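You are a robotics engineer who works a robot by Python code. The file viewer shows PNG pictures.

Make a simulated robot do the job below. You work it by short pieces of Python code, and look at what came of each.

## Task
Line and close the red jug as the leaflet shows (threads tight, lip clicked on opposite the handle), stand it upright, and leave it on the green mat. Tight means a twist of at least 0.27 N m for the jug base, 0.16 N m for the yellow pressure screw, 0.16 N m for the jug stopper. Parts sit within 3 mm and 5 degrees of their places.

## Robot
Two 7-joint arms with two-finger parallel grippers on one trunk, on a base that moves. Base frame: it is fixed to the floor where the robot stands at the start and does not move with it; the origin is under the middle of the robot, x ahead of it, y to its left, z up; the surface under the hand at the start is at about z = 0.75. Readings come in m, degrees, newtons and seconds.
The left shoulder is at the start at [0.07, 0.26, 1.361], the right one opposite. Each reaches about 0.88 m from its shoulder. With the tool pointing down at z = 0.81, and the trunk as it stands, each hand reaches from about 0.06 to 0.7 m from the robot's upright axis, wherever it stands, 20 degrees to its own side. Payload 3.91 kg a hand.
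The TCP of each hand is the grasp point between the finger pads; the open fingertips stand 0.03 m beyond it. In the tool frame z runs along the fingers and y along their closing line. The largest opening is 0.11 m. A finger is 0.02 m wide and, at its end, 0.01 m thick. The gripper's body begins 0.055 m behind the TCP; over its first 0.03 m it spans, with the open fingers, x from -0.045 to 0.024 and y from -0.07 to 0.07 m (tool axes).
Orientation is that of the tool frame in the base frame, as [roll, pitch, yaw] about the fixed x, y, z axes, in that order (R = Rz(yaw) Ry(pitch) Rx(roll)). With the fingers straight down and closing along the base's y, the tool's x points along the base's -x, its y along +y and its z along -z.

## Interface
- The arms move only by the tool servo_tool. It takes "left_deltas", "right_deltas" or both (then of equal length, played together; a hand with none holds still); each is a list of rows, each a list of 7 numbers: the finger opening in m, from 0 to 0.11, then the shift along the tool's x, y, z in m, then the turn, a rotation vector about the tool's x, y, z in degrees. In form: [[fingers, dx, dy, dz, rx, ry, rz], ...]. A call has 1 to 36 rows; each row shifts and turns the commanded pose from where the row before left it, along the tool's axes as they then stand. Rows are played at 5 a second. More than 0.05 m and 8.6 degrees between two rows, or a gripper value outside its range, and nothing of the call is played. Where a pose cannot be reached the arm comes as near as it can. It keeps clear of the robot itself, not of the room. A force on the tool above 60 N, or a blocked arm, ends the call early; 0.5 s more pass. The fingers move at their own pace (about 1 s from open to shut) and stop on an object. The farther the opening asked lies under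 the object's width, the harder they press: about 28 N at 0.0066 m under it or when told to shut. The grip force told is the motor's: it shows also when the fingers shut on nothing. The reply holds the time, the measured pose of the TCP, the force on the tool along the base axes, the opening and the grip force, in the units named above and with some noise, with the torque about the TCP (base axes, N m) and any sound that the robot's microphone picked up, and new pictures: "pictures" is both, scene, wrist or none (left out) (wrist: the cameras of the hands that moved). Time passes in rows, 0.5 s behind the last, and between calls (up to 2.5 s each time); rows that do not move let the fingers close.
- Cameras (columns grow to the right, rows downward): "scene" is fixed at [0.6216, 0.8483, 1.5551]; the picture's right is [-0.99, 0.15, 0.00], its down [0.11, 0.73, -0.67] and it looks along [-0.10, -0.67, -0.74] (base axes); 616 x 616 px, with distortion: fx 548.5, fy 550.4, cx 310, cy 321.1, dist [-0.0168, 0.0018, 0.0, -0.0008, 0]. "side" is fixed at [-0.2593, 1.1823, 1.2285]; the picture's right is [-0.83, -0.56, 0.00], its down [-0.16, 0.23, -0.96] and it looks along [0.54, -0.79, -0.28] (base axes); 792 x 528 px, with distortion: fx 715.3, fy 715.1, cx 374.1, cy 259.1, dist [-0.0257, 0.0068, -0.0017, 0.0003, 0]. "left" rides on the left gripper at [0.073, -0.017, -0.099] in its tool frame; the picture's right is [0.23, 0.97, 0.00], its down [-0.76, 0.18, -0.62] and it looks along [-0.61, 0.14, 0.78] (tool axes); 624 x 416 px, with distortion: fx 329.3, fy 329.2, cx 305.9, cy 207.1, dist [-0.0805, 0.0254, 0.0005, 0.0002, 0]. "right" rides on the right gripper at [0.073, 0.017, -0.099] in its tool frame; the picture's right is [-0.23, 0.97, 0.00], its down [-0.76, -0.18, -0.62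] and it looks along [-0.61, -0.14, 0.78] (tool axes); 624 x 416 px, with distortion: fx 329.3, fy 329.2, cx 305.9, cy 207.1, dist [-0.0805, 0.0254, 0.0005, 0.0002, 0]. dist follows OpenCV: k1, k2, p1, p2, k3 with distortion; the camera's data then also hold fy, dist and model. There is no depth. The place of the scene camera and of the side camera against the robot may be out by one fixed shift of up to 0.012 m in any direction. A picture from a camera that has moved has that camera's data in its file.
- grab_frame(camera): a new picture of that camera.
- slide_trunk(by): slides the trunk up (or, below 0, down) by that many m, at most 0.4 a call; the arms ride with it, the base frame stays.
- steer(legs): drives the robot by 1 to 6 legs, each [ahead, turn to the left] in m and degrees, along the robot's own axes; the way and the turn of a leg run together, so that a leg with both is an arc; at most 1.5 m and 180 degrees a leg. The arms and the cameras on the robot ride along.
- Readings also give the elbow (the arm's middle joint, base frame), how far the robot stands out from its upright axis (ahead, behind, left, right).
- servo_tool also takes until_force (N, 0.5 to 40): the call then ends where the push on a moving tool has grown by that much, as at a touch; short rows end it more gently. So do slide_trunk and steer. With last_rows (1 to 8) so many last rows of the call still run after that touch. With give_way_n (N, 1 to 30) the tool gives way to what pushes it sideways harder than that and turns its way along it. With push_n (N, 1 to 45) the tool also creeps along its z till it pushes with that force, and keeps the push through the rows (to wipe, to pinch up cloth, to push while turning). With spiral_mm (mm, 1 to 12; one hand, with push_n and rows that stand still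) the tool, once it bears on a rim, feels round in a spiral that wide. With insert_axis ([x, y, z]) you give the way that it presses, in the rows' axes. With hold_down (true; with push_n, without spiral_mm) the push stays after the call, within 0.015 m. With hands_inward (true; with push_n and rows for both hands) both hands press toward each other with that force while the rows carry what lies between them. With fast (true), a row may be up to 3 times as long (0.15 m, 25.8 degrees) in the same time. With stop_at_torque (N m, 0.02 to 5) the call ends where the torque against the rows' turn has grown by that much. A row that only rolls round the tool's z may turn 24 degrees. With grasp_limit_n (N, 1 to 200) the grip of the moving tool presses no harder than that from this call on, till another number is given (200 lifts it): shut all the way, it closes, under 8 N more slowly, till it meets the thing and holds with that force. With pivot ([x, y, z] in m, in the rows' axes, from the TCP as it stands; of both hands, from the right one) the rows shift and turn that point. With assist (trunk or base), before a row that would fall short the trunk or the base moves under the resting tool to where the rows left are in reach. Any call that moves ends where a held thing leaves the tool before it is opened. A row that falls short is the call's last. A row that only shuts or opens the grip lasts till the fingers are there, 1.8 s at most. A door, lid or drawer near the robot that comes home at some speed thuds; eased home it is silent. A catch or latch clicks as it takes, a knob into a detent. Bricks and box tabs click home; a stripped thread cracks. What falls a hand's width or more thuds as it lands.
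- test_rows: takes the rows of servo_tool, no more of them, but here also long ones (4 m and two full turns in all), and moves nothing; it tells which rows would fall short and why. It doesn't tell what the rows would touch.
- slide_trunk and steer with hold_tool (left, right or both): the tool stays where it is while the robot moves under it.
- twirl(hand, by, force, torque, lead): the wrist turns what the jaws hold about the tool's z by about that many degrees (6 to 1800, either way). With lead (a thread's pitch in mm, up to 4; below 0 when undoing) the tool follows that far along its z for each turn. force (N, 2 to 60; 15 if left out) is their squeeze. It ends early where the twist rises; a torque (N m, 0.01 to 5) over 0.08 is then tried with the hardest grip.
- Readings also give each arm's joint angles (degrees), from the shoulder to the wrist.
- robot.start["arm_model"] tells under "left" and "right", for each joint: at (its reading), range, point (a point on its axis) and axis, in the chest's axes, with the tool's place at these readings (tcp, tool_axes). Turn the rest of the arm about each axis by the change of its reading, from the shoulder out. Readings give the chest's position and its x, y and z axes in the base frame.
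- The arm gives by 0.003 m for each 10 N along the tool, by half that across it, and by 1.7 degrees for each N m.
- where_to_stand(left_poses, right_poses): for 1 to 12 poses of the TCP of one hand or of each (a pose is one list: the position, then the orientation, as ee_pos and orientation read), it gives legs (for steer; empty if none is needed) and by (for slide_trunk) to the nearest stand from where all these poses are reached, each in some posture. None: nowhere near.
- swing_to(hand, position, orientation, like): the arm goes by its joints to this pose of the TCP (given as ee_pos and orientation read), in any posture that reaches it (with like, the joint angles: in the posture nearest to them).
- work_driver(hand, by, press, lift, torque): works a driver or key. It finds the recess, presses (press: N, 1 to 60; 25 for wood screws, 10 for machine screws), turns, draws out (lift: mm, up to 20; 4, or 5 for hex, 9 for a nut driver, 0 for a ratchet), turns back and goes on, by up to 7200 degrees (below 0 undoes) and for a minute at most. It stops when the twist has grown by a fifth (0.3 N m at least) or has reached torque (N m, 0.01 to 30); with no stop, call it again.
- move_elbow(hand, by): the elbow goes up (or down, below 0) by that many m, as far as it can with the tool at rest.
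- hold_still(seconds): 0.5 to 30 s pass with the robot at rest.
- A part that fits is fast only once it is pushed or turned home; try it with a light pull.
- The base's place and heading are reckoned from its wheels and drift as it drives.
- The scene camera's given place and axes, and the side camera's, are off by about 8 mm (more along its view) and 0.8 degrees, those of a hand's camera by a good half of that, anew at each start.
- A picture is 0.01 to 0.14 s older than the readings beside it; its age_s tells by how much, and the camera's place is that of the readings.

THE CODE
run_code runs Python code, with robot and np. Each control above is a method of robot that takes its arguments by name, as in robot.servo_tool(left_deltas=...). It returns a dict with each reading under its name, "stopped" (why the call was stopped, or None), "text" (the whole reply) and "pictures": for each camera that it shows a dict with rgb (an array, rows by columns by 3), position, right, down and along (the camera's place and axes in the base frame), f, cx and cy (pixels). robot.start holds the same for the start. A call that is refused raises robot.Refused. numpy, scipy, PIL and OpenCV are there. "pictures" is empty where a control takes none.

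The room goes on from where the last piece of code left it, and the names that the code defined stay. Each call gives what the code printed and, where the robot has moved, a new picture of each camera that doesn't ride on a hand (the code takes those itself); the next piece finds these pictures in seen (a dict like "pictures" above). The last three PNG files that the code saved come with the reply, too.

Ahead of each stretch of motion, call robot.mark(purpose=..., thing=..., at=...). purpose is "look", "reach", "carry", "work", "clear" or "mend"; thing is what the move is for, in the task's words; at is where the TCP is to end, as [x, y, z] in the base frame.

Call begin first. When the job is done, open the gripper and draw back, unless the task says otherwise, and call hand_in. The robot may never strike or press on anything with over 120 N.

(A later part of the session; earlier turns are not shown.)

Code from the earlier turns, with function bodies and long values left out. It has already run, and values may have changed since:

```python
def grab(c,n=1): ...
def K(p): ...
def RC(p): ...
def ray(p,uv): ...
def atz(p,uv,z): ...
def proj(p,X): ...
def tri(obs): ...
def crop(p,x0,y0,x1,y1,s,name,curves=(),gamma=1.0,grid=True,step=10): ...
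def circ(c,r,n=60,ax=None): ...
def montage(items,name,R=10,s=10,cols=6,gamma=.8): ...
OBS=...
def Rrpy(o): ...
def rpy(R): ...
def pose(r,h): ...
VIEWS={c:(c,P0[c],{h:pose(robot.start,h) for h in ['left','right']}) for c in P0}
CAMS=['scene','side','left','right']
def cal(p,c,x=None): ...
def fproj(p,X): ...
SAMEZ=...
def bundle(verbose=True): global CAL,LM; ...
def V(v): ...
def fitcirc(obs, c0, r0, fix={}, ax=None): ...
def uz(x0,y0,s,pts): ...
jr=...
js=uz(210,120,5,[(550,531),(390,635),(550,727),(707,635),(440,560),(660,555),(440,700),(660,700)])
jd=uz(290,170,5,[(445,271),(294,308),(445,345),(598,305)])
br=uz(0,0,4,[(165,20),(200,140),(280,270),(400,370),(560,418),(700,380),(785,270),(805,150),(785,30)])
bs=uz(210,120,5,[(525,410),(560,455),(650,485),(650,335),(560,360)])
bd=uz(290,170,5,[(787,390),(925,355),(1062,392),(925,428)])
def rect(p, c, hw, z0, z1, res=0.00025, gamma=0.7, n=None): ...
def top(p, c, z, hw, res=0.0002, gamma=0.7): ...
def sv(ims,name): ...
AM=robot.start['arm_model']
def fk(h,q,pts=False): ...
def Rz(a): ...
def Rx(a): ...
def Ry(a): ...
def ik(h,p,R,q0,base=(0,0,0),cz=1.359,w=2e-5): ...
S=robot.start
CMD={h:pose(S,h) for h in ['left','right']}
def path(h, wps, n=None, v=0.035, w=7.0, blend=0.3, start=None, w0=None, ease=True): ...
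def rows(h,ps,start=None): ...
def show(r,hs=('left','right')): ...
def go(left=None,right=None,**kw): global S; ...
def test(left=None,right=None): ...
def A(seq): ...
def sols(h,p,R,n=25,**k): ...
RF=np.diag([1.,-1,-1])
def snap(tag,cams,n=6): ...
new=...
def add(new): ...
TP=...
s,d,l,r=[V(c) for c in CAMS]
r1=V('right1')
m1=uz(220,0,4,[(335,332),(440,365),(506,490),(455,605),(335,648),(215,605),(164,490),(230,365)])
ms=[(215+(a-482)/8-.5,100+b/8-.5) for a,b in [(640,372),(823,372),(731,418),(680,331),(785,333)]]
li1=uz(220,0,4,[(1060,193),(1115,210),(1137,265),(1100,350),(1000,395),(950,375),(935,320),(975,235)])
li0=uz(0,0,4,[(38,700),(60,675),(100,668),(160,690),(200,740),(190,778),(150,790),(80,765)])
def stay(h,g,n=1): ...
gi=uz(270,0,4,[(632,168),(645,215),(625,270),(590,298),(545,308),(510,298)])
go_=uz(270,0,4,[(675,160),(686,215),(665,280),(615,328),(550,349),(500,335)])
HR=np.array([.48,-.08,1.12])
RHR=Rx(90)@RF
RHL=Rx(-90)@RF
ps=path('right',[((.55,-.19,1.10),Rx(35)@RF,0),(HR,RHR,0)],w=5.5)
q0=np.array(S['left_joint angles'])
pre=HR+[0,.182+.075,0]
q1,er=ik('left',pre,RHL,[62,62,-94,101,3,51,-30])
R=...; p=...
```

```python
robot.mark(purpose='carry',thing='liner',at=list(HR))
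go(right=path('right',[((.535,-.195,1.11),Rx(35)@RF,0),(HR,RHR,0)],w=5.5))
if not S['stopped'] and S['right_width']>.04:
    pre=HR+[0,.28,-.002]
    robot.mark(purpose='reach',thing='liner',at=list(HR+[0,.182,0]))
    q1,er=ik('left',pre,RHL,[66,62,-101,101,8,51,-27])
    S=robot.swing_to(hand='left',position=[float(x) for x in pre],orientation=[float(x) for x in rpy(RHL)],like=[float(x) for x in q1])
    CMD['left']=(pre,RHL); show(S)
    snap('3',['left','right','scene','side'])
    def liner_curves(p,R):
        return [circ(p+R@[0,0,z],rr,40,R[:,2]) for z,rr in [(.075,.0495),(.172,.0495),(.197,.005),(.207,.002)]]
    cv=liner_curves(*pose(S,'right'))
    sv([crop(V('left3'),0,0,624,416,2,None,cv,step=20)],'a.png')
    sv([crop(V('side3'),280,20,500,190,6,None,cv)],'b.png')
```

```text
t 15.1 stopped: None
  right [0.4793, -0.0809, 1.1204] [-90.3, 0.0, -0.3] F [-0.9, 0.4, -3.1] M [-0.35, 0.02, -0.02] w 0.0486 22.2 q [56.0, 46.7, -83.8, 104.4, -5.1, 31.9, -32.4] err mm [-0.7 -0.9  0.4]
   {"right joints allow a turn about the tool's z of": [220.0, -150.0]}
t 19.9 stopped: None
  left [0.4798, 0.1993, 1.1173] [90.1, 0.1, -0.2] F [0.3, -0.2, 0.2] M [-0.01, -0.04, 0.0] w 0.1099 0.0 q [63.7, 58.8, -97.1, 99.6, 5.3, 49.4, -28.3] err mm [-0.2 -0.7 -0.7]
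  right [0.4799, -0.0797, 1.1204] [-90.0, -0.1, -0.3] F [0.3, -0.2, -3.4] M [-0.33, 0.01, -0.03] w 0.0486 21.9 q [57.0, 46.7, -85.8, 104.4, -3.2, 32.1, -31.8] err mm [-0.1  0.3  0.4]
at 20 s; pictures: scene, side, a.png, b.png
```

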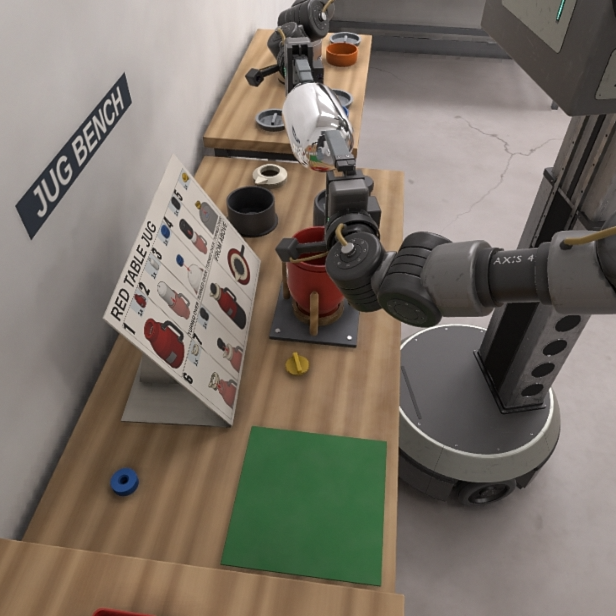

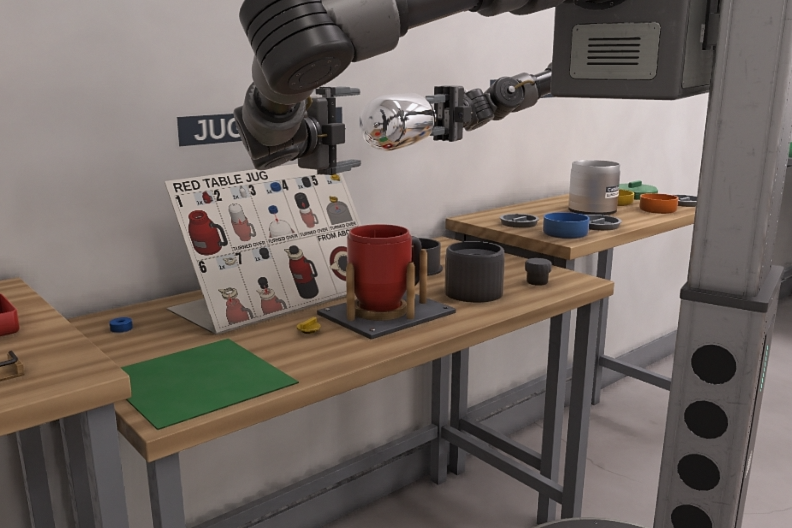

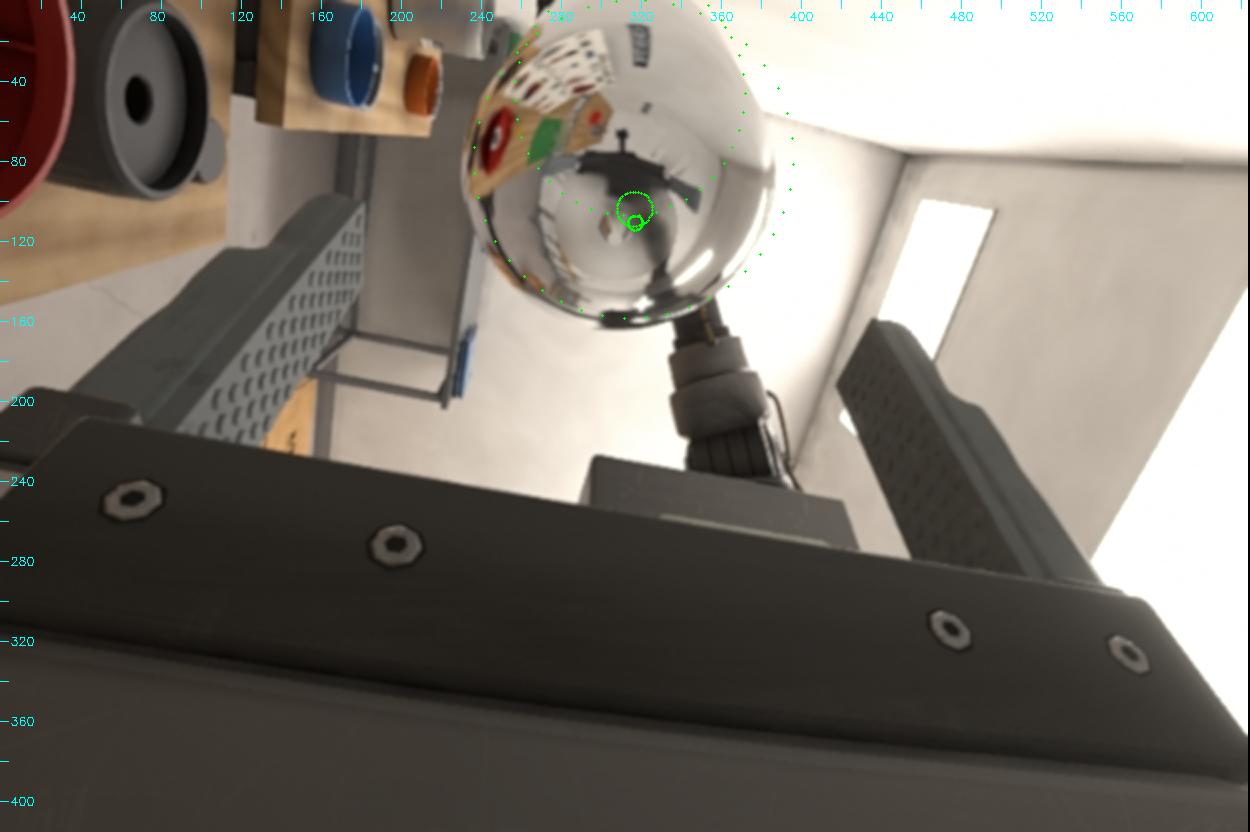

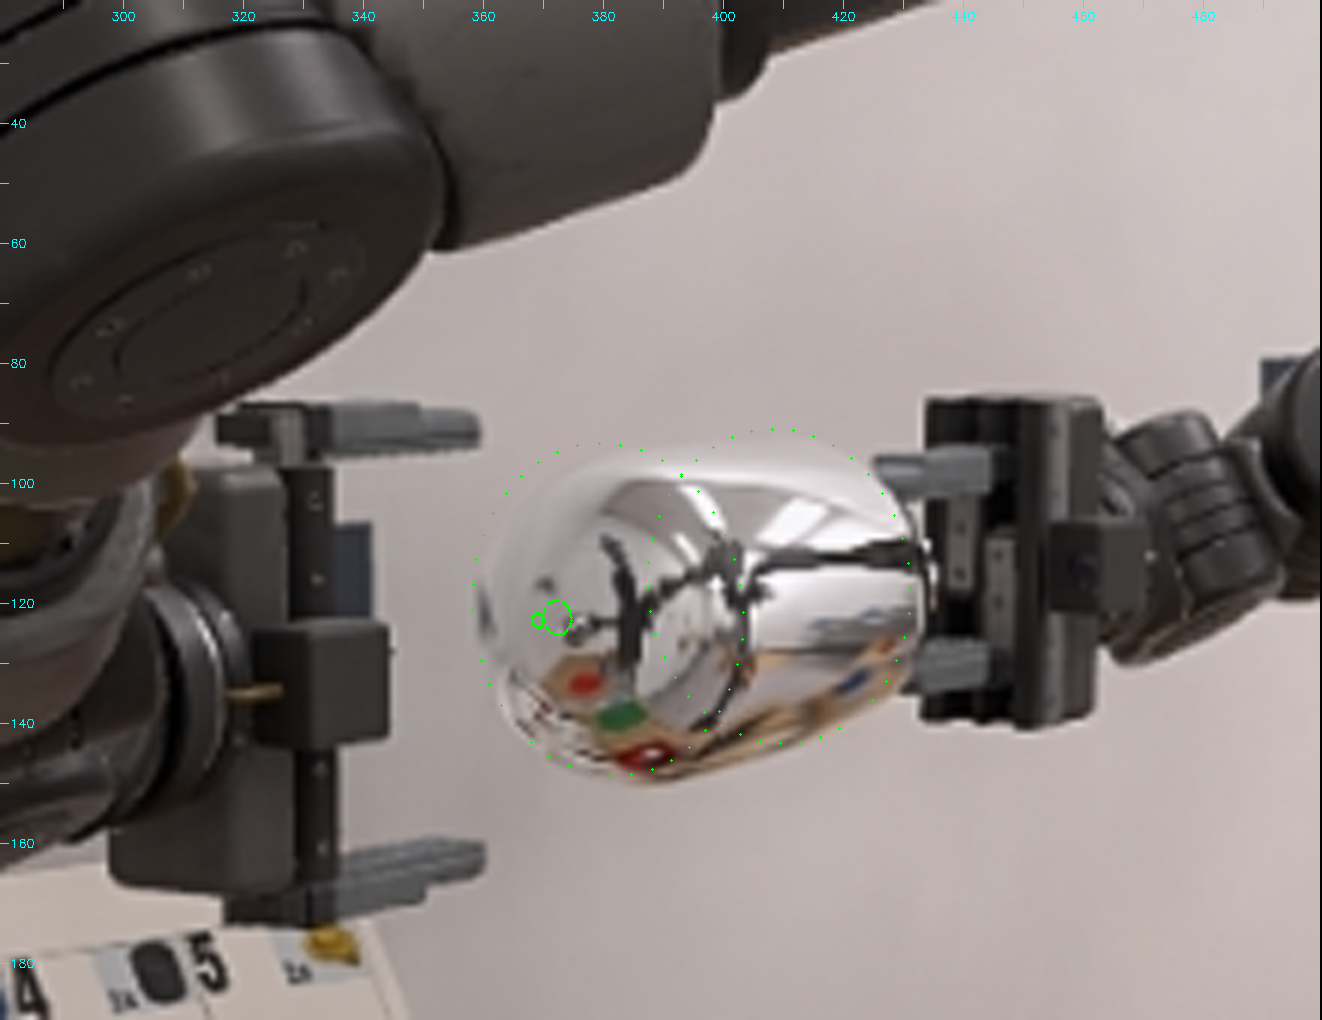

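```python
l3=V('left3'); dd=ray(l3,(306,115)); pip=l3['position']+dd*(0.127-l3['position'][1])/dd[1]; print('pip',pip)
neck=HR+[0,.02,0]; end=np.array([.4797,.105,1.1155])
RL=Rx(-91.3)@RF
print(RL[:,2],(neck-end)/np.linalg.norm(neck-end))
go(left=path('left',[(end+[0,.05,-.001],RL,.11),(end,RL,.11)],v=.016))
show(S,['right'])
snap('4',['left','side'],3)
sv([crop(V('left4'),0,0,624,416,2,None,step=20)],'a.png')
sv([crop(V('side4'),280,20,500,190,6,None)],'b.png')
```

```text
pip [0.4772 0.127  1.1151]
[ 0.     -0.9997  0.0227] [ 0.0018 -0.9996  0.0273]
t 21.9 stopped: None
  left [0.4796, 0.1035, 1.116] [88.9, 0.2, -0.3] F [-0.3, -0.2, 0.3] M [-0.02, 0.01, 0.02] w 0.1099 0.0 q [61.6, 48.9, -95.1, 102.5, 5.2, 37.2, -29.0] err mm [-0.1 -1.5  0.5]
   {"left joints allow a turn about the tool's z of": [150.0, -210.0]}
t 21.9 stopped: None
  right [0.4801, -0.0798, 1.1204] [-90.0, -0.1, -0.3] F [-0.4, 0.9, -2.9] M [-0.33, 0.01, 0.01] w 0.0486 21.8 q [57.0, 46.7, -85.8, 104.4, -3.2, 32.1, -31.8] err mm [0.1 0.2 0.4]
   {"left joints allow a turn about the tool's z of": [150.0, -210.0]}
at 22 s; pictures: scene, side, a.png, b.png
```

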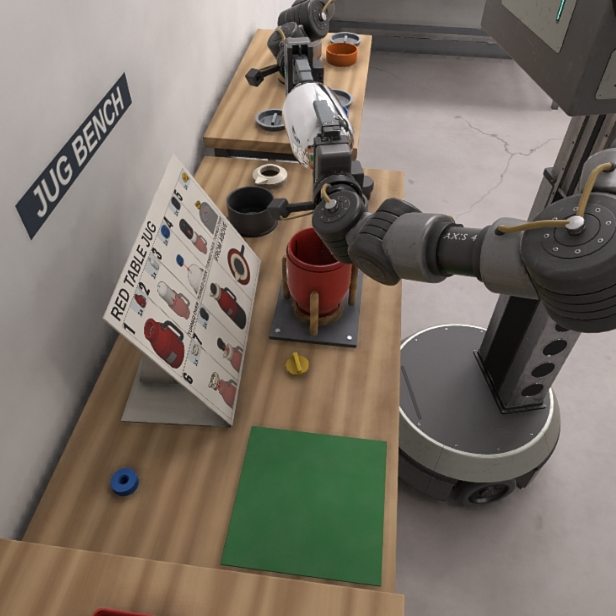

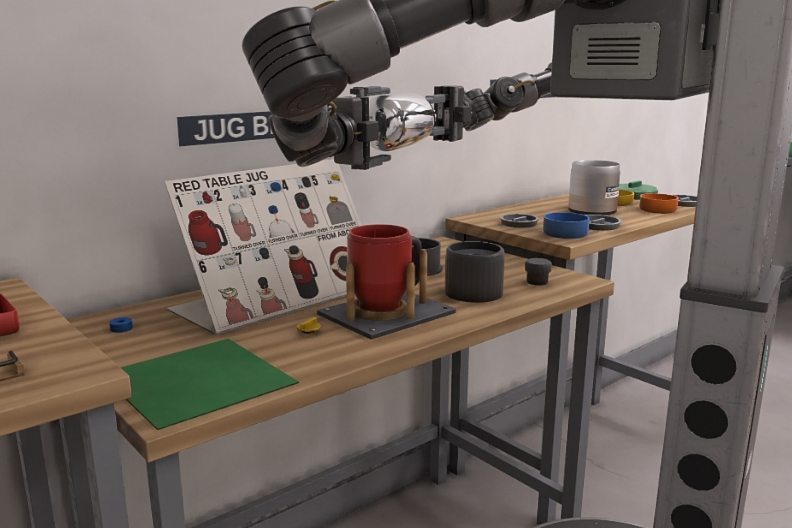

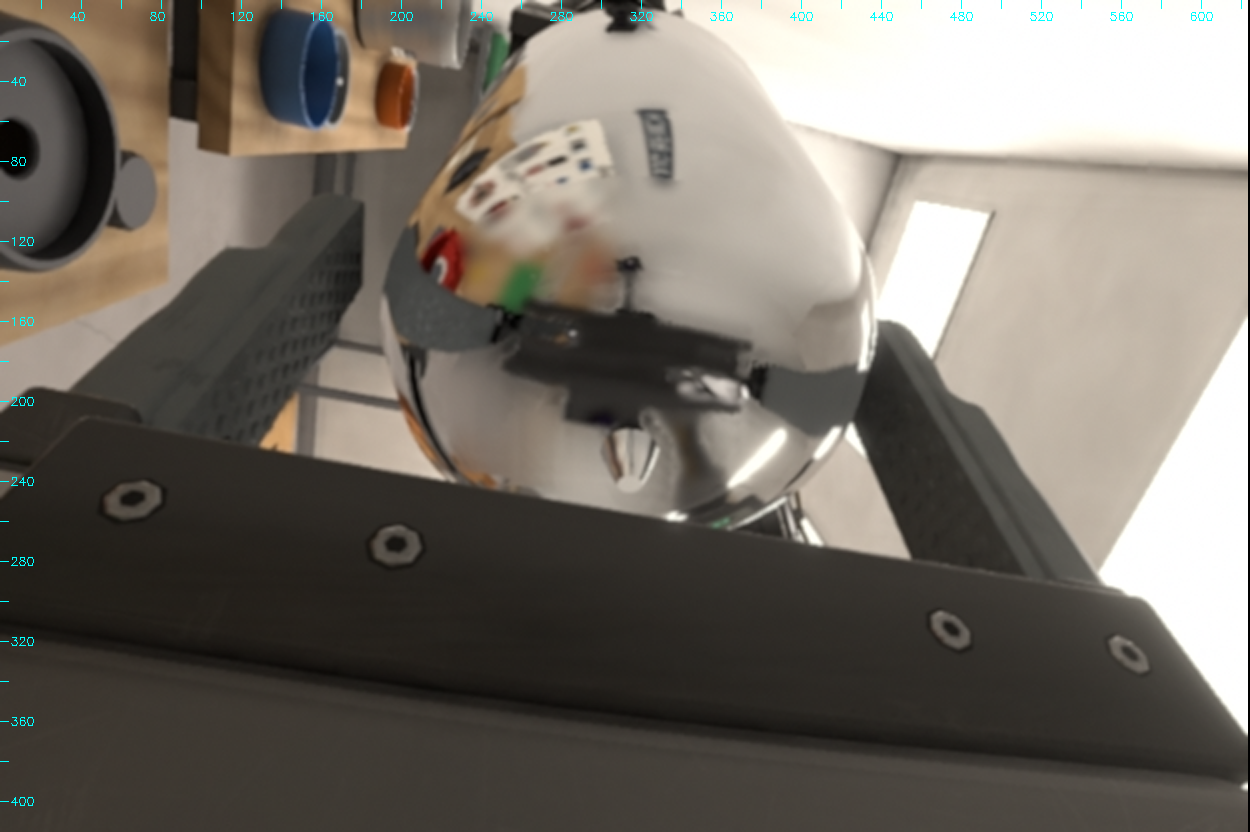

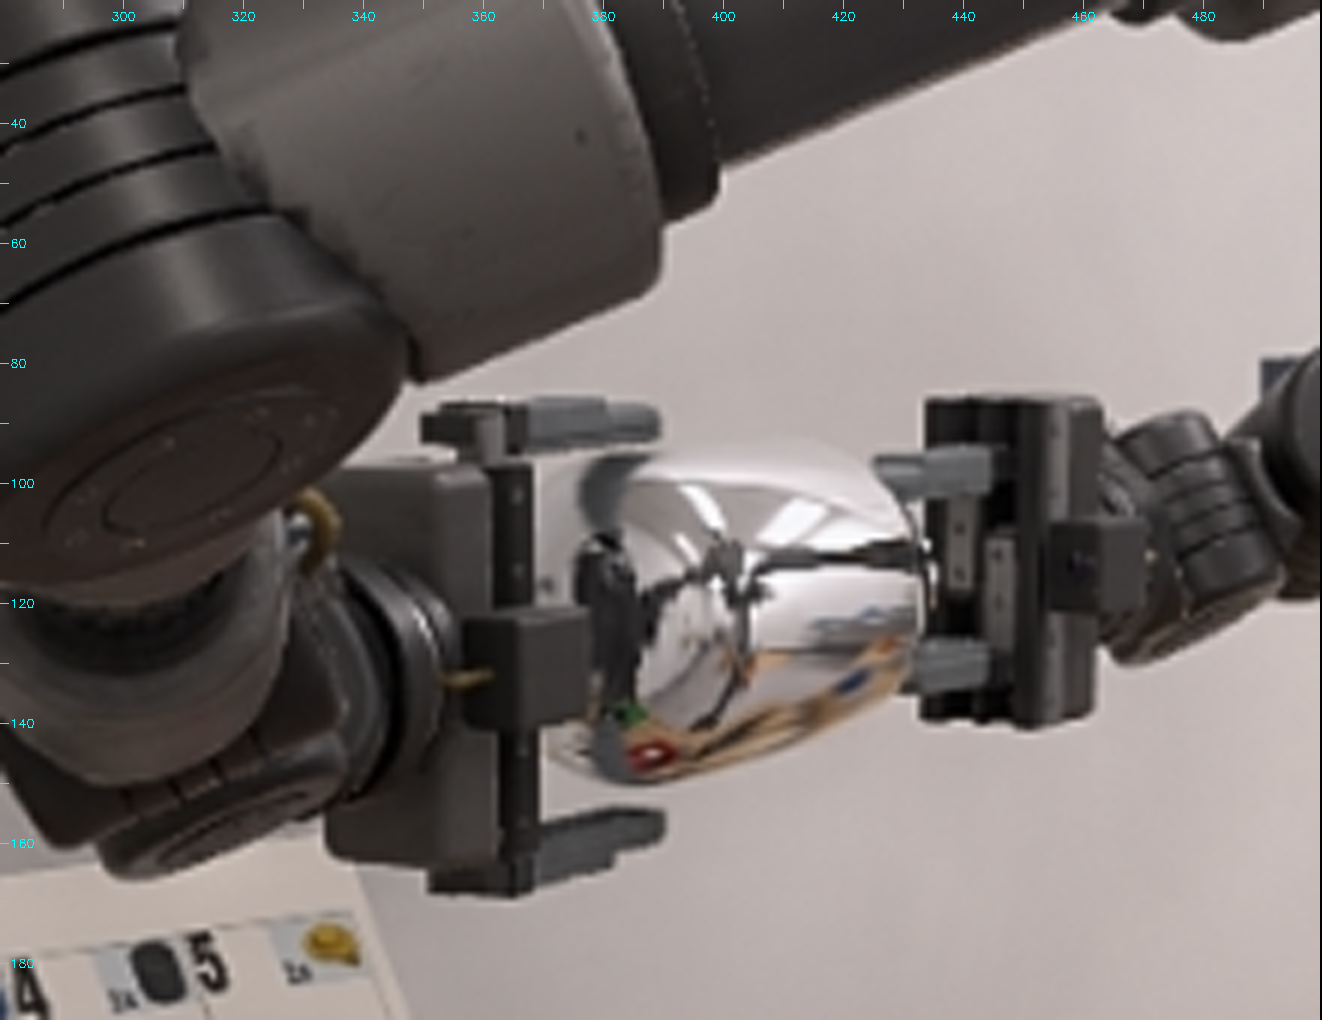

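```python
print(tri([(V('left3'),(306.5,118.5)),(V('left4'),(313.5,241))]))
go(left=stay('left',0.0,3),grasp_limit_n=26)
show(S,['right'])
snap('5',['left','side'],3)
p,R=pose(S,'left')
cv=[circ(p+R@[0,0,z],rr,60,R[:,2]) for z,rr in [(.03,.049),(.01,.049),(.11,.049)]]
sv([crop(V('left5'),0,0,624,416,2,None,cv,step=20)],'a.png')
```

```text
(array([0.4741, 0.1234, 1.117 ]), [0.0008074430580917863, 0.0008074430580916978])
t 23.1 stopped: None
  left [0.4796, 0.104, 1.116] [88.6, 0.1, -0.1] F [-0.8, 0.6, 1.3] M [-0.07, -0.05, -0.07] w 0.097 27.6 q [62.2, 48.8, -96.6, 102.3, 6.8, 37.5, -28.6] err mm [-0.1 -1.   0.5]
   {'left_mean force': [-0.54, 0.78, 1.11], 'right_mean force': [0.6, -0.59, -4.18], "left joints allow a turn about the tool's z of": [150.0, -210.0]}
t 23.1 stopped: None
  right [0.4803, -0.0801, 1.12] [-90.4, -0.2, -0.5] F [1.1, -1.2, -4.7] M [-0.57, 0.08, -0.08] w 0.0486 21.9 q [57.1, 46.8, -85.9, 104.6, -3.5, 31.7, -31.8] err mm [ 0.3 -0.1  0. ]
   {'left_mean force': [-0.54, 0.78, 1.11], 'right_mean force': [0.6, -0.59, -4.18], "left joints allow a turn about the tool's z of": [150.0, -210.0]}
at 23 s; pictures: scene, side, a.png
```

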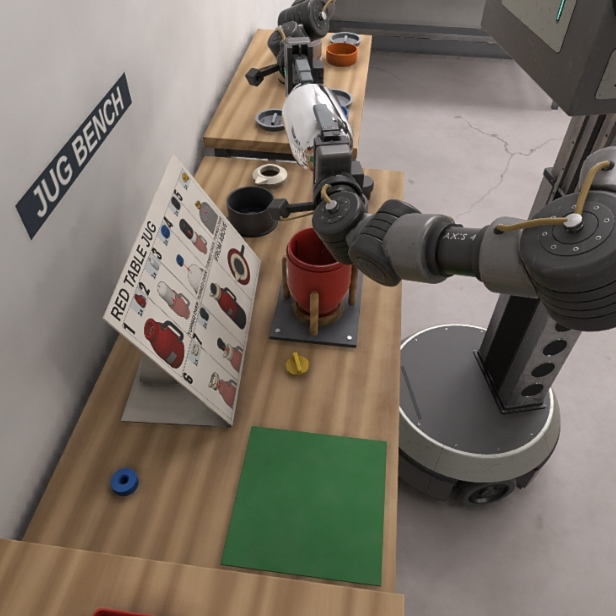

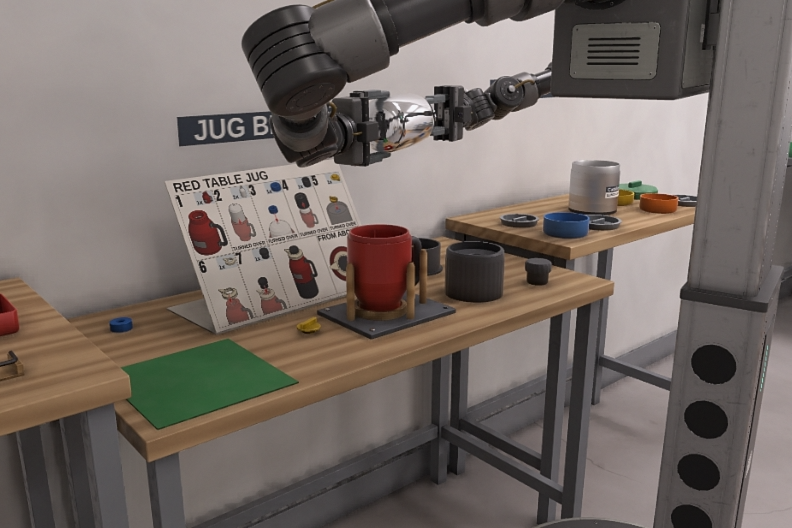

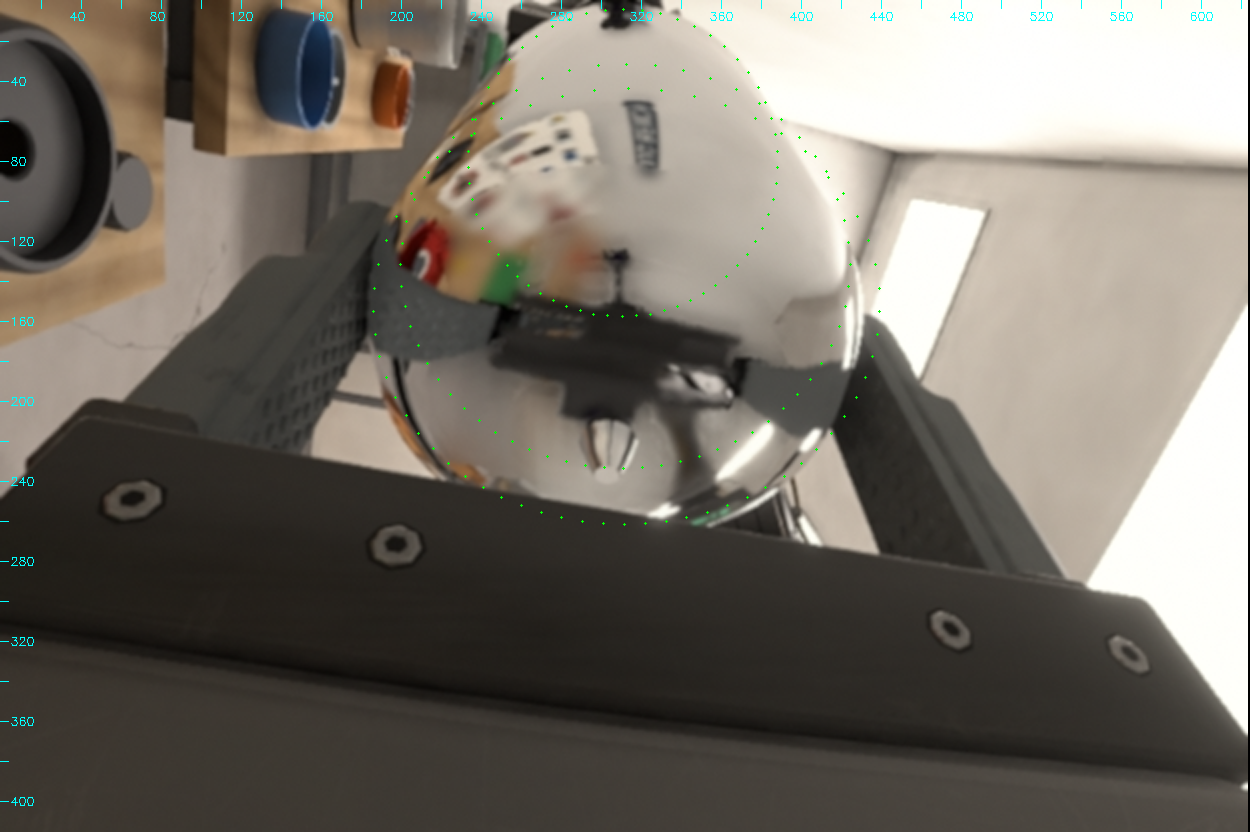

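```python
import time
QN=np.array([90,25,-105,85,-70,5,-20.])
def margin(h,q):
    lo,hi=np.array(AM[h]['range']).T; return np.min(np.minimum(q-lo,hi-q)[:6])
def downik(h,p,base,cz,tilt=0):
    B=Rz(base[2]); sh=np.array([base[0],base[1],0])+B@[.07,.26 if h=='left' else -.26,0]
    az=np.degrees(np.arctan2(p[1]-sh[1],p[0]-sh[0]))
    q,e=ik(h,p,Rz(az)@Ry(-tilt)@RF,QN,base,cz,w=5e-6); return q,e
KEY=[('blue','left',(.843,.424,.782),0),('blue20','left',(.835,.422,.78),20),('pip','left',(.48,.1,1.03),0),('basepick','right',(.39,-.123,.865),0),('baseover','right',(.48,.1,1.15),0),('hand','right',(.5,.25,1.15),0),('yel','left',(.542,.24,.79),0),
('lipL','left',(.522,-.384,.785),0),('stopL','left',(.31,-.27,.805),0),('matL','left',(.54,.47,1.08),0),('lipR','right',(.522,-.384,.785),0),('stopR','right',(.31,-.27,.805),0),('matR','right',(.52,.465,1.04),0)]
t=time.time()
for base,cz in [((.17,0,0),1.359),((.15,-.04,-30),1.26),((.16,.16,0),1.28),((.2,.04,22),1.28),((.17,0,25),1.359),((.2,.1,0),1.3)]:
    print(base,cz)
    for k,h,p,tl in KEY:
        q,e=downik(h,p,base,cz,tl); print('   ',k,round(e,3),q.round(0))
print(time.time()-t)
print('column foot',[atz(s,uv,.3) for uv in [(475,352),(502,411),(547,407)]],'base front',atz(s,(400,400),.3))
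print('chest',tri([(s,(540,87)),(d,(552,93))]),tri([(s,(570,116)),(d,(570,100))]))
```

```text
(0.17, 0, 0) 1.359
    blue 0.041 [  62.   14. -147.   12.  -25.   38.  -32.]
    blue20 0.0 [  62.   17. -134.   21.  -24.   15.  -39.]
    pip 0.0 [  91.    7. -109.  137.  -76.  -13.    5.]
    basepick 0.0 [  63.    6. -124.  126.  -76.  -43.   -9.]
    baseover 0.0 [106. -18. -92. 109. -78.  12. -18.]
    hand 0.064 [103. -23. -93.  89. -68.  10. -38.]
    yel 0.0 [  64.   31. -120.   99.  -49.  -28.  -30.]
    lipL 0.143 [  26.  -23.  -76.   53.  -23.  -52. -143.]
    stopL 0.034 [   5.  -23.  -82.   67.   -8.  -84. -172.]
    matL 0.0 [ 100.   76. -105.  123.  -84.   -1.   -8.]
    lipR 0.0 [  61.   51. -119.   98.  -40.  -24.  -26.]
    stopR 0.0 [  44.   43. -125.  126.  -41.  -63.  -18.]
    matR 0.199 [ 63. -23. -86.  73. -50. -27. -85.]
(0.15, -0.04, -30) 1.26
    blue 0.0 [  67.   67. -118.   45.  -45.   25.  -40.]
    blue20 0.0 [  69.   77. -120.   73.  -30.   -9.  -30.]
    pip 0.095 [ 127.   39. -147.  144.  -46.   13.    9.]
    basepick 0.0 [  80.  -19. -112.  115.  -77.  -16.  -16.]
    baseover 0.092 [135. -23. -93. 101. -39.  27. -22.]
    hand 0.2 [132. -23. -92. 100. -28.  20. -26.]
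    yel 0.0 [  64.   80. -124.  129.  -39.  -37.   -3.]
    lipL 0.0 [ 57. -23. -60.  28. -75. -50. -96.]
    stopL 0.001 [  63.  -23. -107.   90.  -84.  -25.  -39.]
    matL 0.0 [ 67. 132. -70. 123. -84.  14.  -8.]
    lipR 0.0 [  78.   11. -115.   84.  -61.   -9.  -36.]
    stopR 0.0 [  70.    7. -120.  130.  -77.  -36.   -4.]
    matR 0.342 [   3.  -23.  -90.   94.   -4.  -58. -172.]
(0.16, 0.16, 0) 1.28
    blue 0.011 [  71.    1. -147.   16.  -41.   41.  -43.]
    blue20 0.0 [  75.   19. -121.   54.  -37.   -6.  -47.]
    pip 0.0 [101. -13. -96. 115. -77.   6. -14.]
    basepick 0.006 [  86.   31. -147.  144.  -48.  -45.   14.]
    baseover 0.0 [118.   8. -88. 136. -73.  23.   3.]
    hand 0.0 [115. -13. -87. 105. -80.  23. -21.]
    yel 0.0 [  73.    8. -116.  101.  -65.  -22.  -28.]
    lipL 0.256 [  33.  -23.  -83.   61.  -22.  -41. -135.]
    stopL 0.152 [   7.  -23.  -85.   76.   -7.  -70. -169.]
    matL 0.0 [ 112.   51. -103.  139.  -82.   12.    6.]
    lipR 0.0 [  71.   71. -117.   93.  -46.   -9.  -25.]
    stopR 0.0 [  58.   82. -128.  132.  -28.  -43.    0.]
    matR 0.096 [ 94. -23. -92.  81. -66.   2. -48.]
(0.2, 0.04, 22) 1.28
    blue 0.059 [  71.  -10. -147.   15.  -36.   35.  -43.]
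    blue20 0.008 [  68.  -10. -147.   13.  -28.   25.  -41.]
    pip 0.0 [101. -15. -96. 123. -77.   5.  -8.]
    basepick 0.054 [  68.    4. -147.  144.  -62.  -54.    4.]
    baseover 0.0 [121.   4. -86. 140. -69.  23.   7.]
    hand 0.0 [115. -12. -88. 104. -81.  23. -22.]
    yel 0.0 [  73.    5. -117.   97.  -64.  -20.  -31.]
    lipL 0.216 [   8.  -23.  -87.   71.   -6.  -57. -169.]
    stopL 0.08 [  -4.  -23.  -96.   79.   -9.  -87. -172.]
    matL 0.0 [ 107.   40. -102.  116.  -83.   11.  -14.]
    lipR 0.0 [  61.   90. -133.  120.  -20.  -28.   -5.]
    stopR 0.0 [  23.   46. -128.  141.  -81.  -96.  157.]
    matR 0.077 [ 95. -23. -94.  67. -69.   5. -52.]
(0.17, 0, 25) 1.359
    blue 0.12 [  65.   -9. -147.   12.  -25.   26.  -41.]
    blue20 0.075 [  52.   -9.  -14.   10.   -4.  -34. -172.]
    pip 0.0 [  90.  -11. -105.  114.  -76.   -5.  -16.]
    basepick 0.0 [  57.    8. -138.  138.  -84.  -60.   16.]
    baseover 0.0 [107.   2. -95. 133. -75.  10.   1.]
    hand 0.0 [105. -13. -96.  95. -79.  14. -28.]
    yel 0.0 [  67.    2. -122.   75.  -53.  -14.  -43.]
    lipL 0.209 [   9.  -23.  -87.   62.   -6.  -51. -168.]
    stopL 0.059 [  -1.  -23.  -96.   68.   -8.  -79. -172.]
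    matL 0.0 [  98.   35. -107.   99.  -77.    5.  -26.]
    lipR 0.0 [  45.   75. -127.  108.  -10.  -28.   -6.]
    stopR 0.0 [   0.   57. -113.  126.   48.  -64.   21.]
    matR 0.086 [ 82. -23. -91.  54. -68.  -9. -66.]
(0.2, 0.1, 0) 1.3
    blue 0.0 [  73.   11. -141.   31.  -41.   32.  -41.]
    blue20 0.0 [  73.   28. -120.   64.  -35.  -12.  -44.]
    pip 0.0 [ 99. -10. -99. 132. -76.  -0.  -1.]
    basepick 0.01 [  77.    8. -147.  144.  -57.  -52.   18.]
    baseover 0.0 [116.  -5. -86. 133. -73.  20.   1.]
    hand 0.003 [122. -23. -93. 101. -67.  25. -22.]
    yel 0.0 [  69.   17. -118.  110.  -63.  -31.  -24.]
    lipL 0.206 [  27.  -23.  -81.   62.  -21.  -49. -142.]
    stopL 0.105 [   4.  -23.  -87.   75.   -6.  -78. -172.]
    matL 0.0 [ 113.   64. -107.  144.  -84.    8.   11.]
    lipR 0.0 [  67.   69. -118.  104.  -42.  -19.  -20.]
    stopR 0.0 [  40.   72. -124.  135.  -14.  -58.    2.]
    matR 0.138 [ 85. -23. -90.  83. -61.  -7. -56.]
4.633159399032593
column foot [array([-0.0341, -0.0766,  0.3   ]), array([-0.033 ,  0.1317,  0.3   ]), array([-0.161 ,  0.1391,  0.3   ])] base front [0.2325 0.0533 0.3   ]
chest (array([0.1499, 0.1098, 1.1855]), [0.007075350422221966, 0.00707535042222213]) (array([0.1104, 0.1532, 1.1693]), [0.0032709597463677006, 0.003270959746368233])
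at 23 s; pictures: none, as the robot has not moved
```

```python
def RH(az,roll=0,pitch=0):
    # level tool pointing at azimuth az; roll 0 = camera on top
    return Rz(az)@Ry(-90+pitch)@RF@Rz(roll)
KEY=[('blue25','left',(.833,.425,.78),25),('pip','left',(.48,.1,1.03),20),('baseover','right',(.48,.1,1.15),0),('basescrew','right',(.48,.1,1.02),0),('hand','right',(.5,.29,1.14),0),('yel','right',(.542,.24,.79),0),
('lipR','right',(.522,-.384,.785),0),('stopR','right',(.31,-.27,.805),0),('matR',"right",(.52,.47,1.09),0),('matR2',"right",(.52,.47,1.02),0)]
for base,cz in [((.12,.28,0),1.33),((.12,.30,-5),1.33),((.14,.33,-10),1.359),((.14,.36,-14),1.359),((.14,.28,5),1.33)]:
    print(base,cz)
    for k,h,p,tl in KEY:
        q,e=downik(h,p,base,cz,tl); print('   ',k,round(e,3),q.round(0))
    for k,p,R in [('neck',(.5,.30,.89),RH(-70,180)),('roll',(.51,.40,1.08),RH(-70,270)),('set',(.52,.48,.99),RH(-60,0)),('handle',(.435,.42,.91),RH(-60,0))]:
        q,e=ik('left',p,R,[30,40,-50,100,0,20,-30],base,cz,w=5e-6); print('   ',k,round(e,3),q.round(0))
```

```text
(0.12, 0.28, 0) 1.33
    blue25 0.001 [  62.   -8. -147.   11.  -22.   19.  -40.]
    pip 0.0 [  93.  -21. -103.   99.  -67.  -17.  -29.]
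    baseover 0.0 [114.  28. -99. 141. -75.  15.   8.]
    basescrew 0.0 [  95.   25. -108.  136.  -76.   -9.    4.]
    hand 0.0 [107.  -1. -94. 115. -79.  14. -14.]
    yel 0.0 [  70.    0. -120.   81.  -57.  -16.  -40.]
    lipR 0.0 [  61.   60. -115.   52.  -39.   15.  -36.]
    stopR 0.0 [  59.   84. -128.  107.  -23.  -19.  -11.]
    matR 0.023 [ 97. -23. -93.  78. -80.   7. -42.]
    matR2 0.025 [ 84. -23. -92.  73. -83.  -6. -48.]
    neck 0.0 [  8.  30. -54.  96. -13.  19.  20.]
    roll 0.0 [ 19.  56. -56. 129.  -4.   8. -45.]
    set 0.0 [  13.   61.  -65.  115.   14.   21. -140.]
    handle 0.0 [   5.   51.  -75.  110.   21.   22. -154.]
(0.12, 0.3, -5) 1.33
    blue25 0.0 [  67.    4. -129.   33.  -27.    1.  -50.]
    pip 0.0 [  93.  -19. -103.   99.  -67.  -17.  -28.]
    baseover 0.0 [112.  26. -98. 137. -77.  15.   4.]
    basescrew 0.0 [  94.   24. -107.  132.  -76.   -7.   -0.]
    hand 0.0 [107.  -3. -94. 113. -79.  14. -16.]
    yel 0.0 [  70.   -2. -121.   78.  -57.  -14.  -41.]
    lipR 0.0 [  63.   50. -120.   39.  -41.   23.  -40.]
    stopR 0.0 [  62.   80. -124.  103.  -30.  -16.  -15.]
    matR 0.032 [ 97. -23. -93.  81. -78.   6. -41.]
    matR2 0.033 [ 83. -23. -91.  76. -82.  -7. -48.]
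    neck 0.0 [  4.  31. -53.  98.  -8.  18.  19.]
    roll 0.0 [ 14.  59. -55. 132.   1.   4. -48.]
    set 0.0 [   7.   63.  -64.  118.   20.   18. -142.]
    handle 0.0 [   0.   51.  -73.  111.   25.   21. -156.]
(0.14, 0.33, -10) 1.359
    blue25 0.0 [  65.   10. -126.   42.  -25.   -7.  -49.]
    pip 0.0 [  89.  -19. -106.   97.  -65.  -20.  -31.]
    baseover 0.0 [ 108.   26. -100.  137.  -76.   10.    4.]
    basescrew 0.0 [  90.   24. -109.  130.  -75.  -12.   -3.]
    hand 0.0 [104.  -5. -95. 116. -78.  10. -13.]
    yel 0.0 [  67.   -4. -123.   75.  -54.  -15.  -44.]
    lipR 0.0 [  54.   34. -147.   10.  -14.   49.  -15.]
    stopR 0.0 [  58.   74. -121.   94.  -28.  -12.  -18.]
    matR 0.036 [ 91. -23. -92.  85. -80.   0. -40.]
    matR2 0.035 [ 76. -23. -91.  79. -84. -13. -48.]
    neck 0.0 [ -1.  28. -52.  95.  -4.  19.  14.]
    roll 0.0 [  5.  57. -57. 133.   8.   2. -57.]
    set 0.0 [  -1.   60.  -65.  117.   27.   19. -148.]
    handle 0.0 [  -5.   47.  -76.  107.   33.   23. -160.]
(0.14, 0.36, -14) 1.359
    blue25 0.0 [  66.   13. -126.   47.  -25.  -10.  -49.]
    pip 0.0 [  90.  -18. -106.   94.  -64.  -18.  -32.]
    baseover 0.0 [ 108.   27. -100.  133.  -77.   10.    1.]
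    basescrew 0.0 [  90.   25. -109.  126.  -75.  -10.   -6.]
    hand 0.0 [104.  -4. -95. 116. -78.  10. -13.]
    yel 0.0 [  67.   -4. -123.   74.  -54.  -14.  -44.]
    lipR 0.023 [  56.   32. -147.   10.  -15.   46.  -18.]
    stopR 0.0 [  60.   70. -119.   87.  -33.   -7.  -23.]
    matR 0.033 [ 91. -23. -92.  87. -80.   0. -39.]
    matR2 0.033 [ 77. -23. -91.  81. -84. -13. -47.]
    neck 0.0 [ -3.  26. -51.  96.  -1.  17.  13.]
    roll 0.0 [  2.  55. -56. 134.  11.  -2. -61.]
    set 0.0 [  -5.   59.  -64.  119.   30.   16. -152.]
    handle 0.0 [  -7.   44.  -75.  108.   36.   20. -162.]
(0.14, 0.28, 5) 1.33
    blue25 0.0 [  52.  -10.  -24.   11.  -11.  -37. -162.]
    pip 0.007 [ 78. -23. -89.  96. -83. -27. -37.]
    baseover 0.016 [ 143.   14. -147.  144.  -29.   11.    6.]
    basescrew 0.0 [ 110.   19. -135.  144.  -51.  -17.   10.]
    hand 0.0 [108.   2. -94. 124. -77.  14.  -7.]
    yel 0.0 [  69.    6. -120.   90.  -58.  -21.  -36.]
    lipR 0.0 [  56.   70. -115.   61.  -33.   13.  -29.]
    stopR 0.0 [  55.   88. -135.  109.  -11.  -19.   -5.]
    matR 0.003 [ 98. -23. -94.  80. -84.   8. -39.]
    matR2 0.005 [ 87. -23. -96.  76. -84.  -2. -43.]
    neck 0.0 [ 10.  28. -57.  96. -16.  19.  18.]
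    roll 0.0 [ 23.  52. -58. 128.  -9.   7. -45.]
    set 0.0 [  17.   58.  -67.  115.    9.   20. -141.]
    handle 0.0 [   8.   50.  -77.  110.   17.   22. -155.]
at 23 s; pictures: none, as the robot has not moved
```

```python
JUG=np.array([.4802,.1012,0])
pr=path('right',[(HR+[0,-.07,0],RHR,.075),((.42,-.27,1.10),Rz(30)@Rx(40)@RF,.07),((.33,-.39,1.07),Rz(100)@RF,.065)],w=7.5,w0=.075)
pl=stay('left',0,4)+path('left',[(JUG+[0,0,1.115],RF,0)],w=5.5)
n=max(len(pr),len(pl)); print(len(pr),len(pl))
test(left=pl); test(right=pr)
robot.mark(purpose='carry',thing='liner',at=list(JUG+[0,0,.957]))
go(right=stay('right',.075,1)); show(S,['left'])
```

```text
23 23
every row is in reach
every row is in reach
t 24.4 stopped: None
  right [0.4792, -0.0791, 1.1194] [-89.9, -0.1, 0.0] F [-0.6, 0.6, -0.4] M [0.0, 0.02, -0.02] w 0.0747 0.0 q [56.9, 46.5, -85.8, 104.1, -3.3, 32.6, -31.9] err mm [-0.8  0.9 -0.6]
   {'left_mean force': [-0.07, 0.09, 0.38], 'right_mean force': [0.03, -0.08, -0.59], "right joints allow a turn about the tool's z of": [220.0, -150.0]}
t 24.4 stopped: None
  left [0.4808, 0.1045, 1.1145] [89.1, 0.1, -0.1] F [0.4, 0.4, 0.3] M [0.21, -0.02, -0.02] w 0.097 27.9 q [62.4, 48.8, -96.7, 102.4, 6.5, 37.1, -28.7] err mm [ 1.1 -0.5 -1. ]
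   {'left_mean force': [-0.07, 0.09, 0.38], 'right_mean force': [0.03, -0.08, -0.59], "right joints allow a turn about the tool's z of": [220.0, -150.0]}
at 24 s; pictures: scene, side
```

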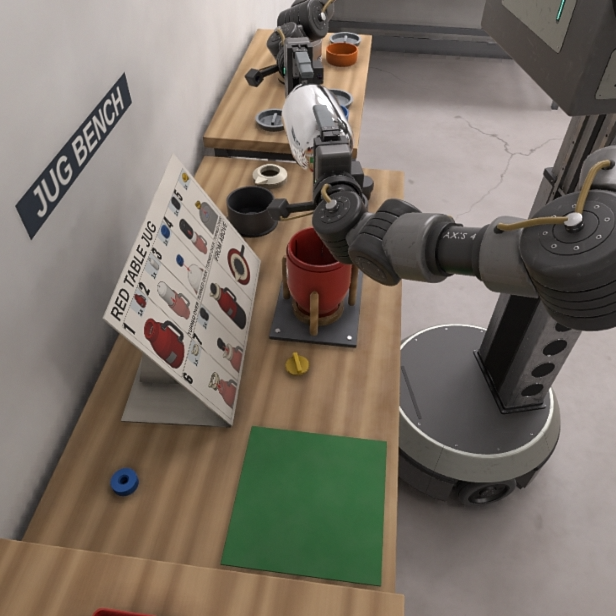

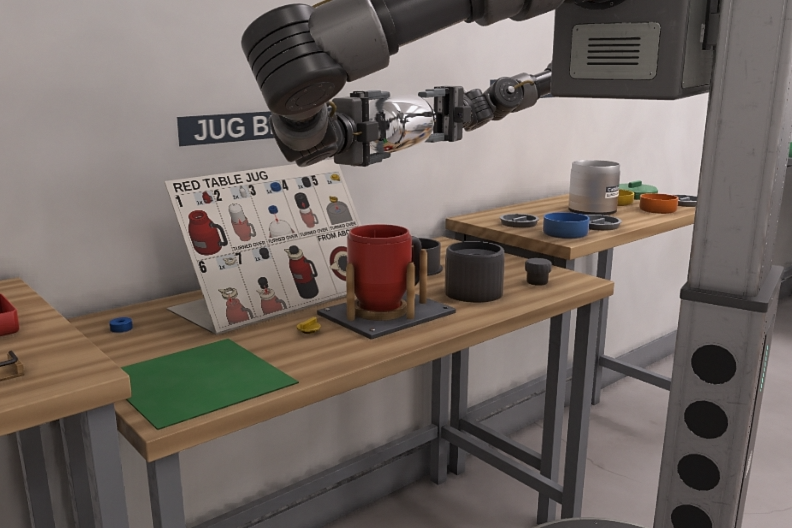

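```python
print(S['text'])
go(left=pl,right=pr)
snap('6',['left','right','scene','side'])
sv([rect(V('side6'),JUG,.075,.88,1.16,.0003),rect(V('scene6'),JUG,.075,.88,1.16,.0003)],'a.png')
p,R=pose(S,'left')
cv=[circ(p+R@[0,0,z],rr,60,R[:,2]) for z,rr in [(.015,.0485),(.11,.0485),(-.02,.002)]]+[circ(JUG+[0,0,.919],.0555)]
crop(V('left6'),0,0,624,416,2,'b.png',cv,step=20)
crop(V('right6'),0,0,624,416,2,'c.png',step=20);
```

```text
time: 24.4
left_ee_pos: [0.4808, 0.1045, 1.1145]
left_orientation: [89.1, 0.1, -0.1]
left_force: [0.4, 0.4, 0.3]
left_mean force: [-0.07, 0.09, 0.38]
left_moment: [0.21, -0.02, -0.02]
left_width: 0.097
left_finger_force: 27.9
left_joint angles: [62.4, 48.8, -96.7, 102.4, 6.5, 37.1, -28.7]
left_elbow: [0.3086, 0.5248, 1.2312]
right_ee_pos: [0.4792, -0.0791, 1.1194]
right_orientation: [-89.9, -0.1, 0.0]
right_force: [-0.6, 0.6, -0.4]
right_mean force: [0.03, -0.08, -0.59]
right_moment: [0.0, 0.02, -0.02]
right_width: 0.0747
right_finger_force: 0.0
right_joint angles: [56.9, 46.5, -85.8, 104.1, -3.3, 32.6, -31.9]
right_elbow: [0.308, -0.5127, 1.2083]
right joints allow a turn about the tool's z of: [220.0, -150.0]
trunk travel left (down, up): [-0.871, 0.069]
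robot x, y, heading: [0.0008, 0.0029, 0.2]
stands out: [0.582, 0.284, 0.597, 0.584]
chest position: [0.0, 0.0001, 1.3618]
chest axes: [[1.0, 0.0, -0.0004], [0.0, 1.0, 0.0], [0.0004, 0.0, 1.0]]
t 30.1 stopped: None
  left [0.4794, 0.1006, 1.1132] [180.0, 0.0, -0.1] F [-0.1, 0.3, -0.1] M [0.0, 0.0, 0.01] w 0.097 27.9 q [108.7, 12.8, -114.3, 108.1, -65.4, 11.3, 3.8] err mm [-0.8 -0.6 -1.8]
  right [0.3285, -0.3885, 1.0701] [-179.9, -0.1, 99.9] F [-0.3, 0.1, 0.4] M [-0.02, 0.0, -0.03] w 0.0656 0.1 q [106.2, 66.9, -118.5, 140.6, -76.4, -6.2, -118.6] err mm [-1.5  1.5  0.1]
   {"left joints allow a turn about the tool's z of": [180.0, -170.0], "right joints allow a turn about the tool's z of": [290.0, -50.0]}
at 30 s; pictures: scene, side, a.png, b.png, c.png
```

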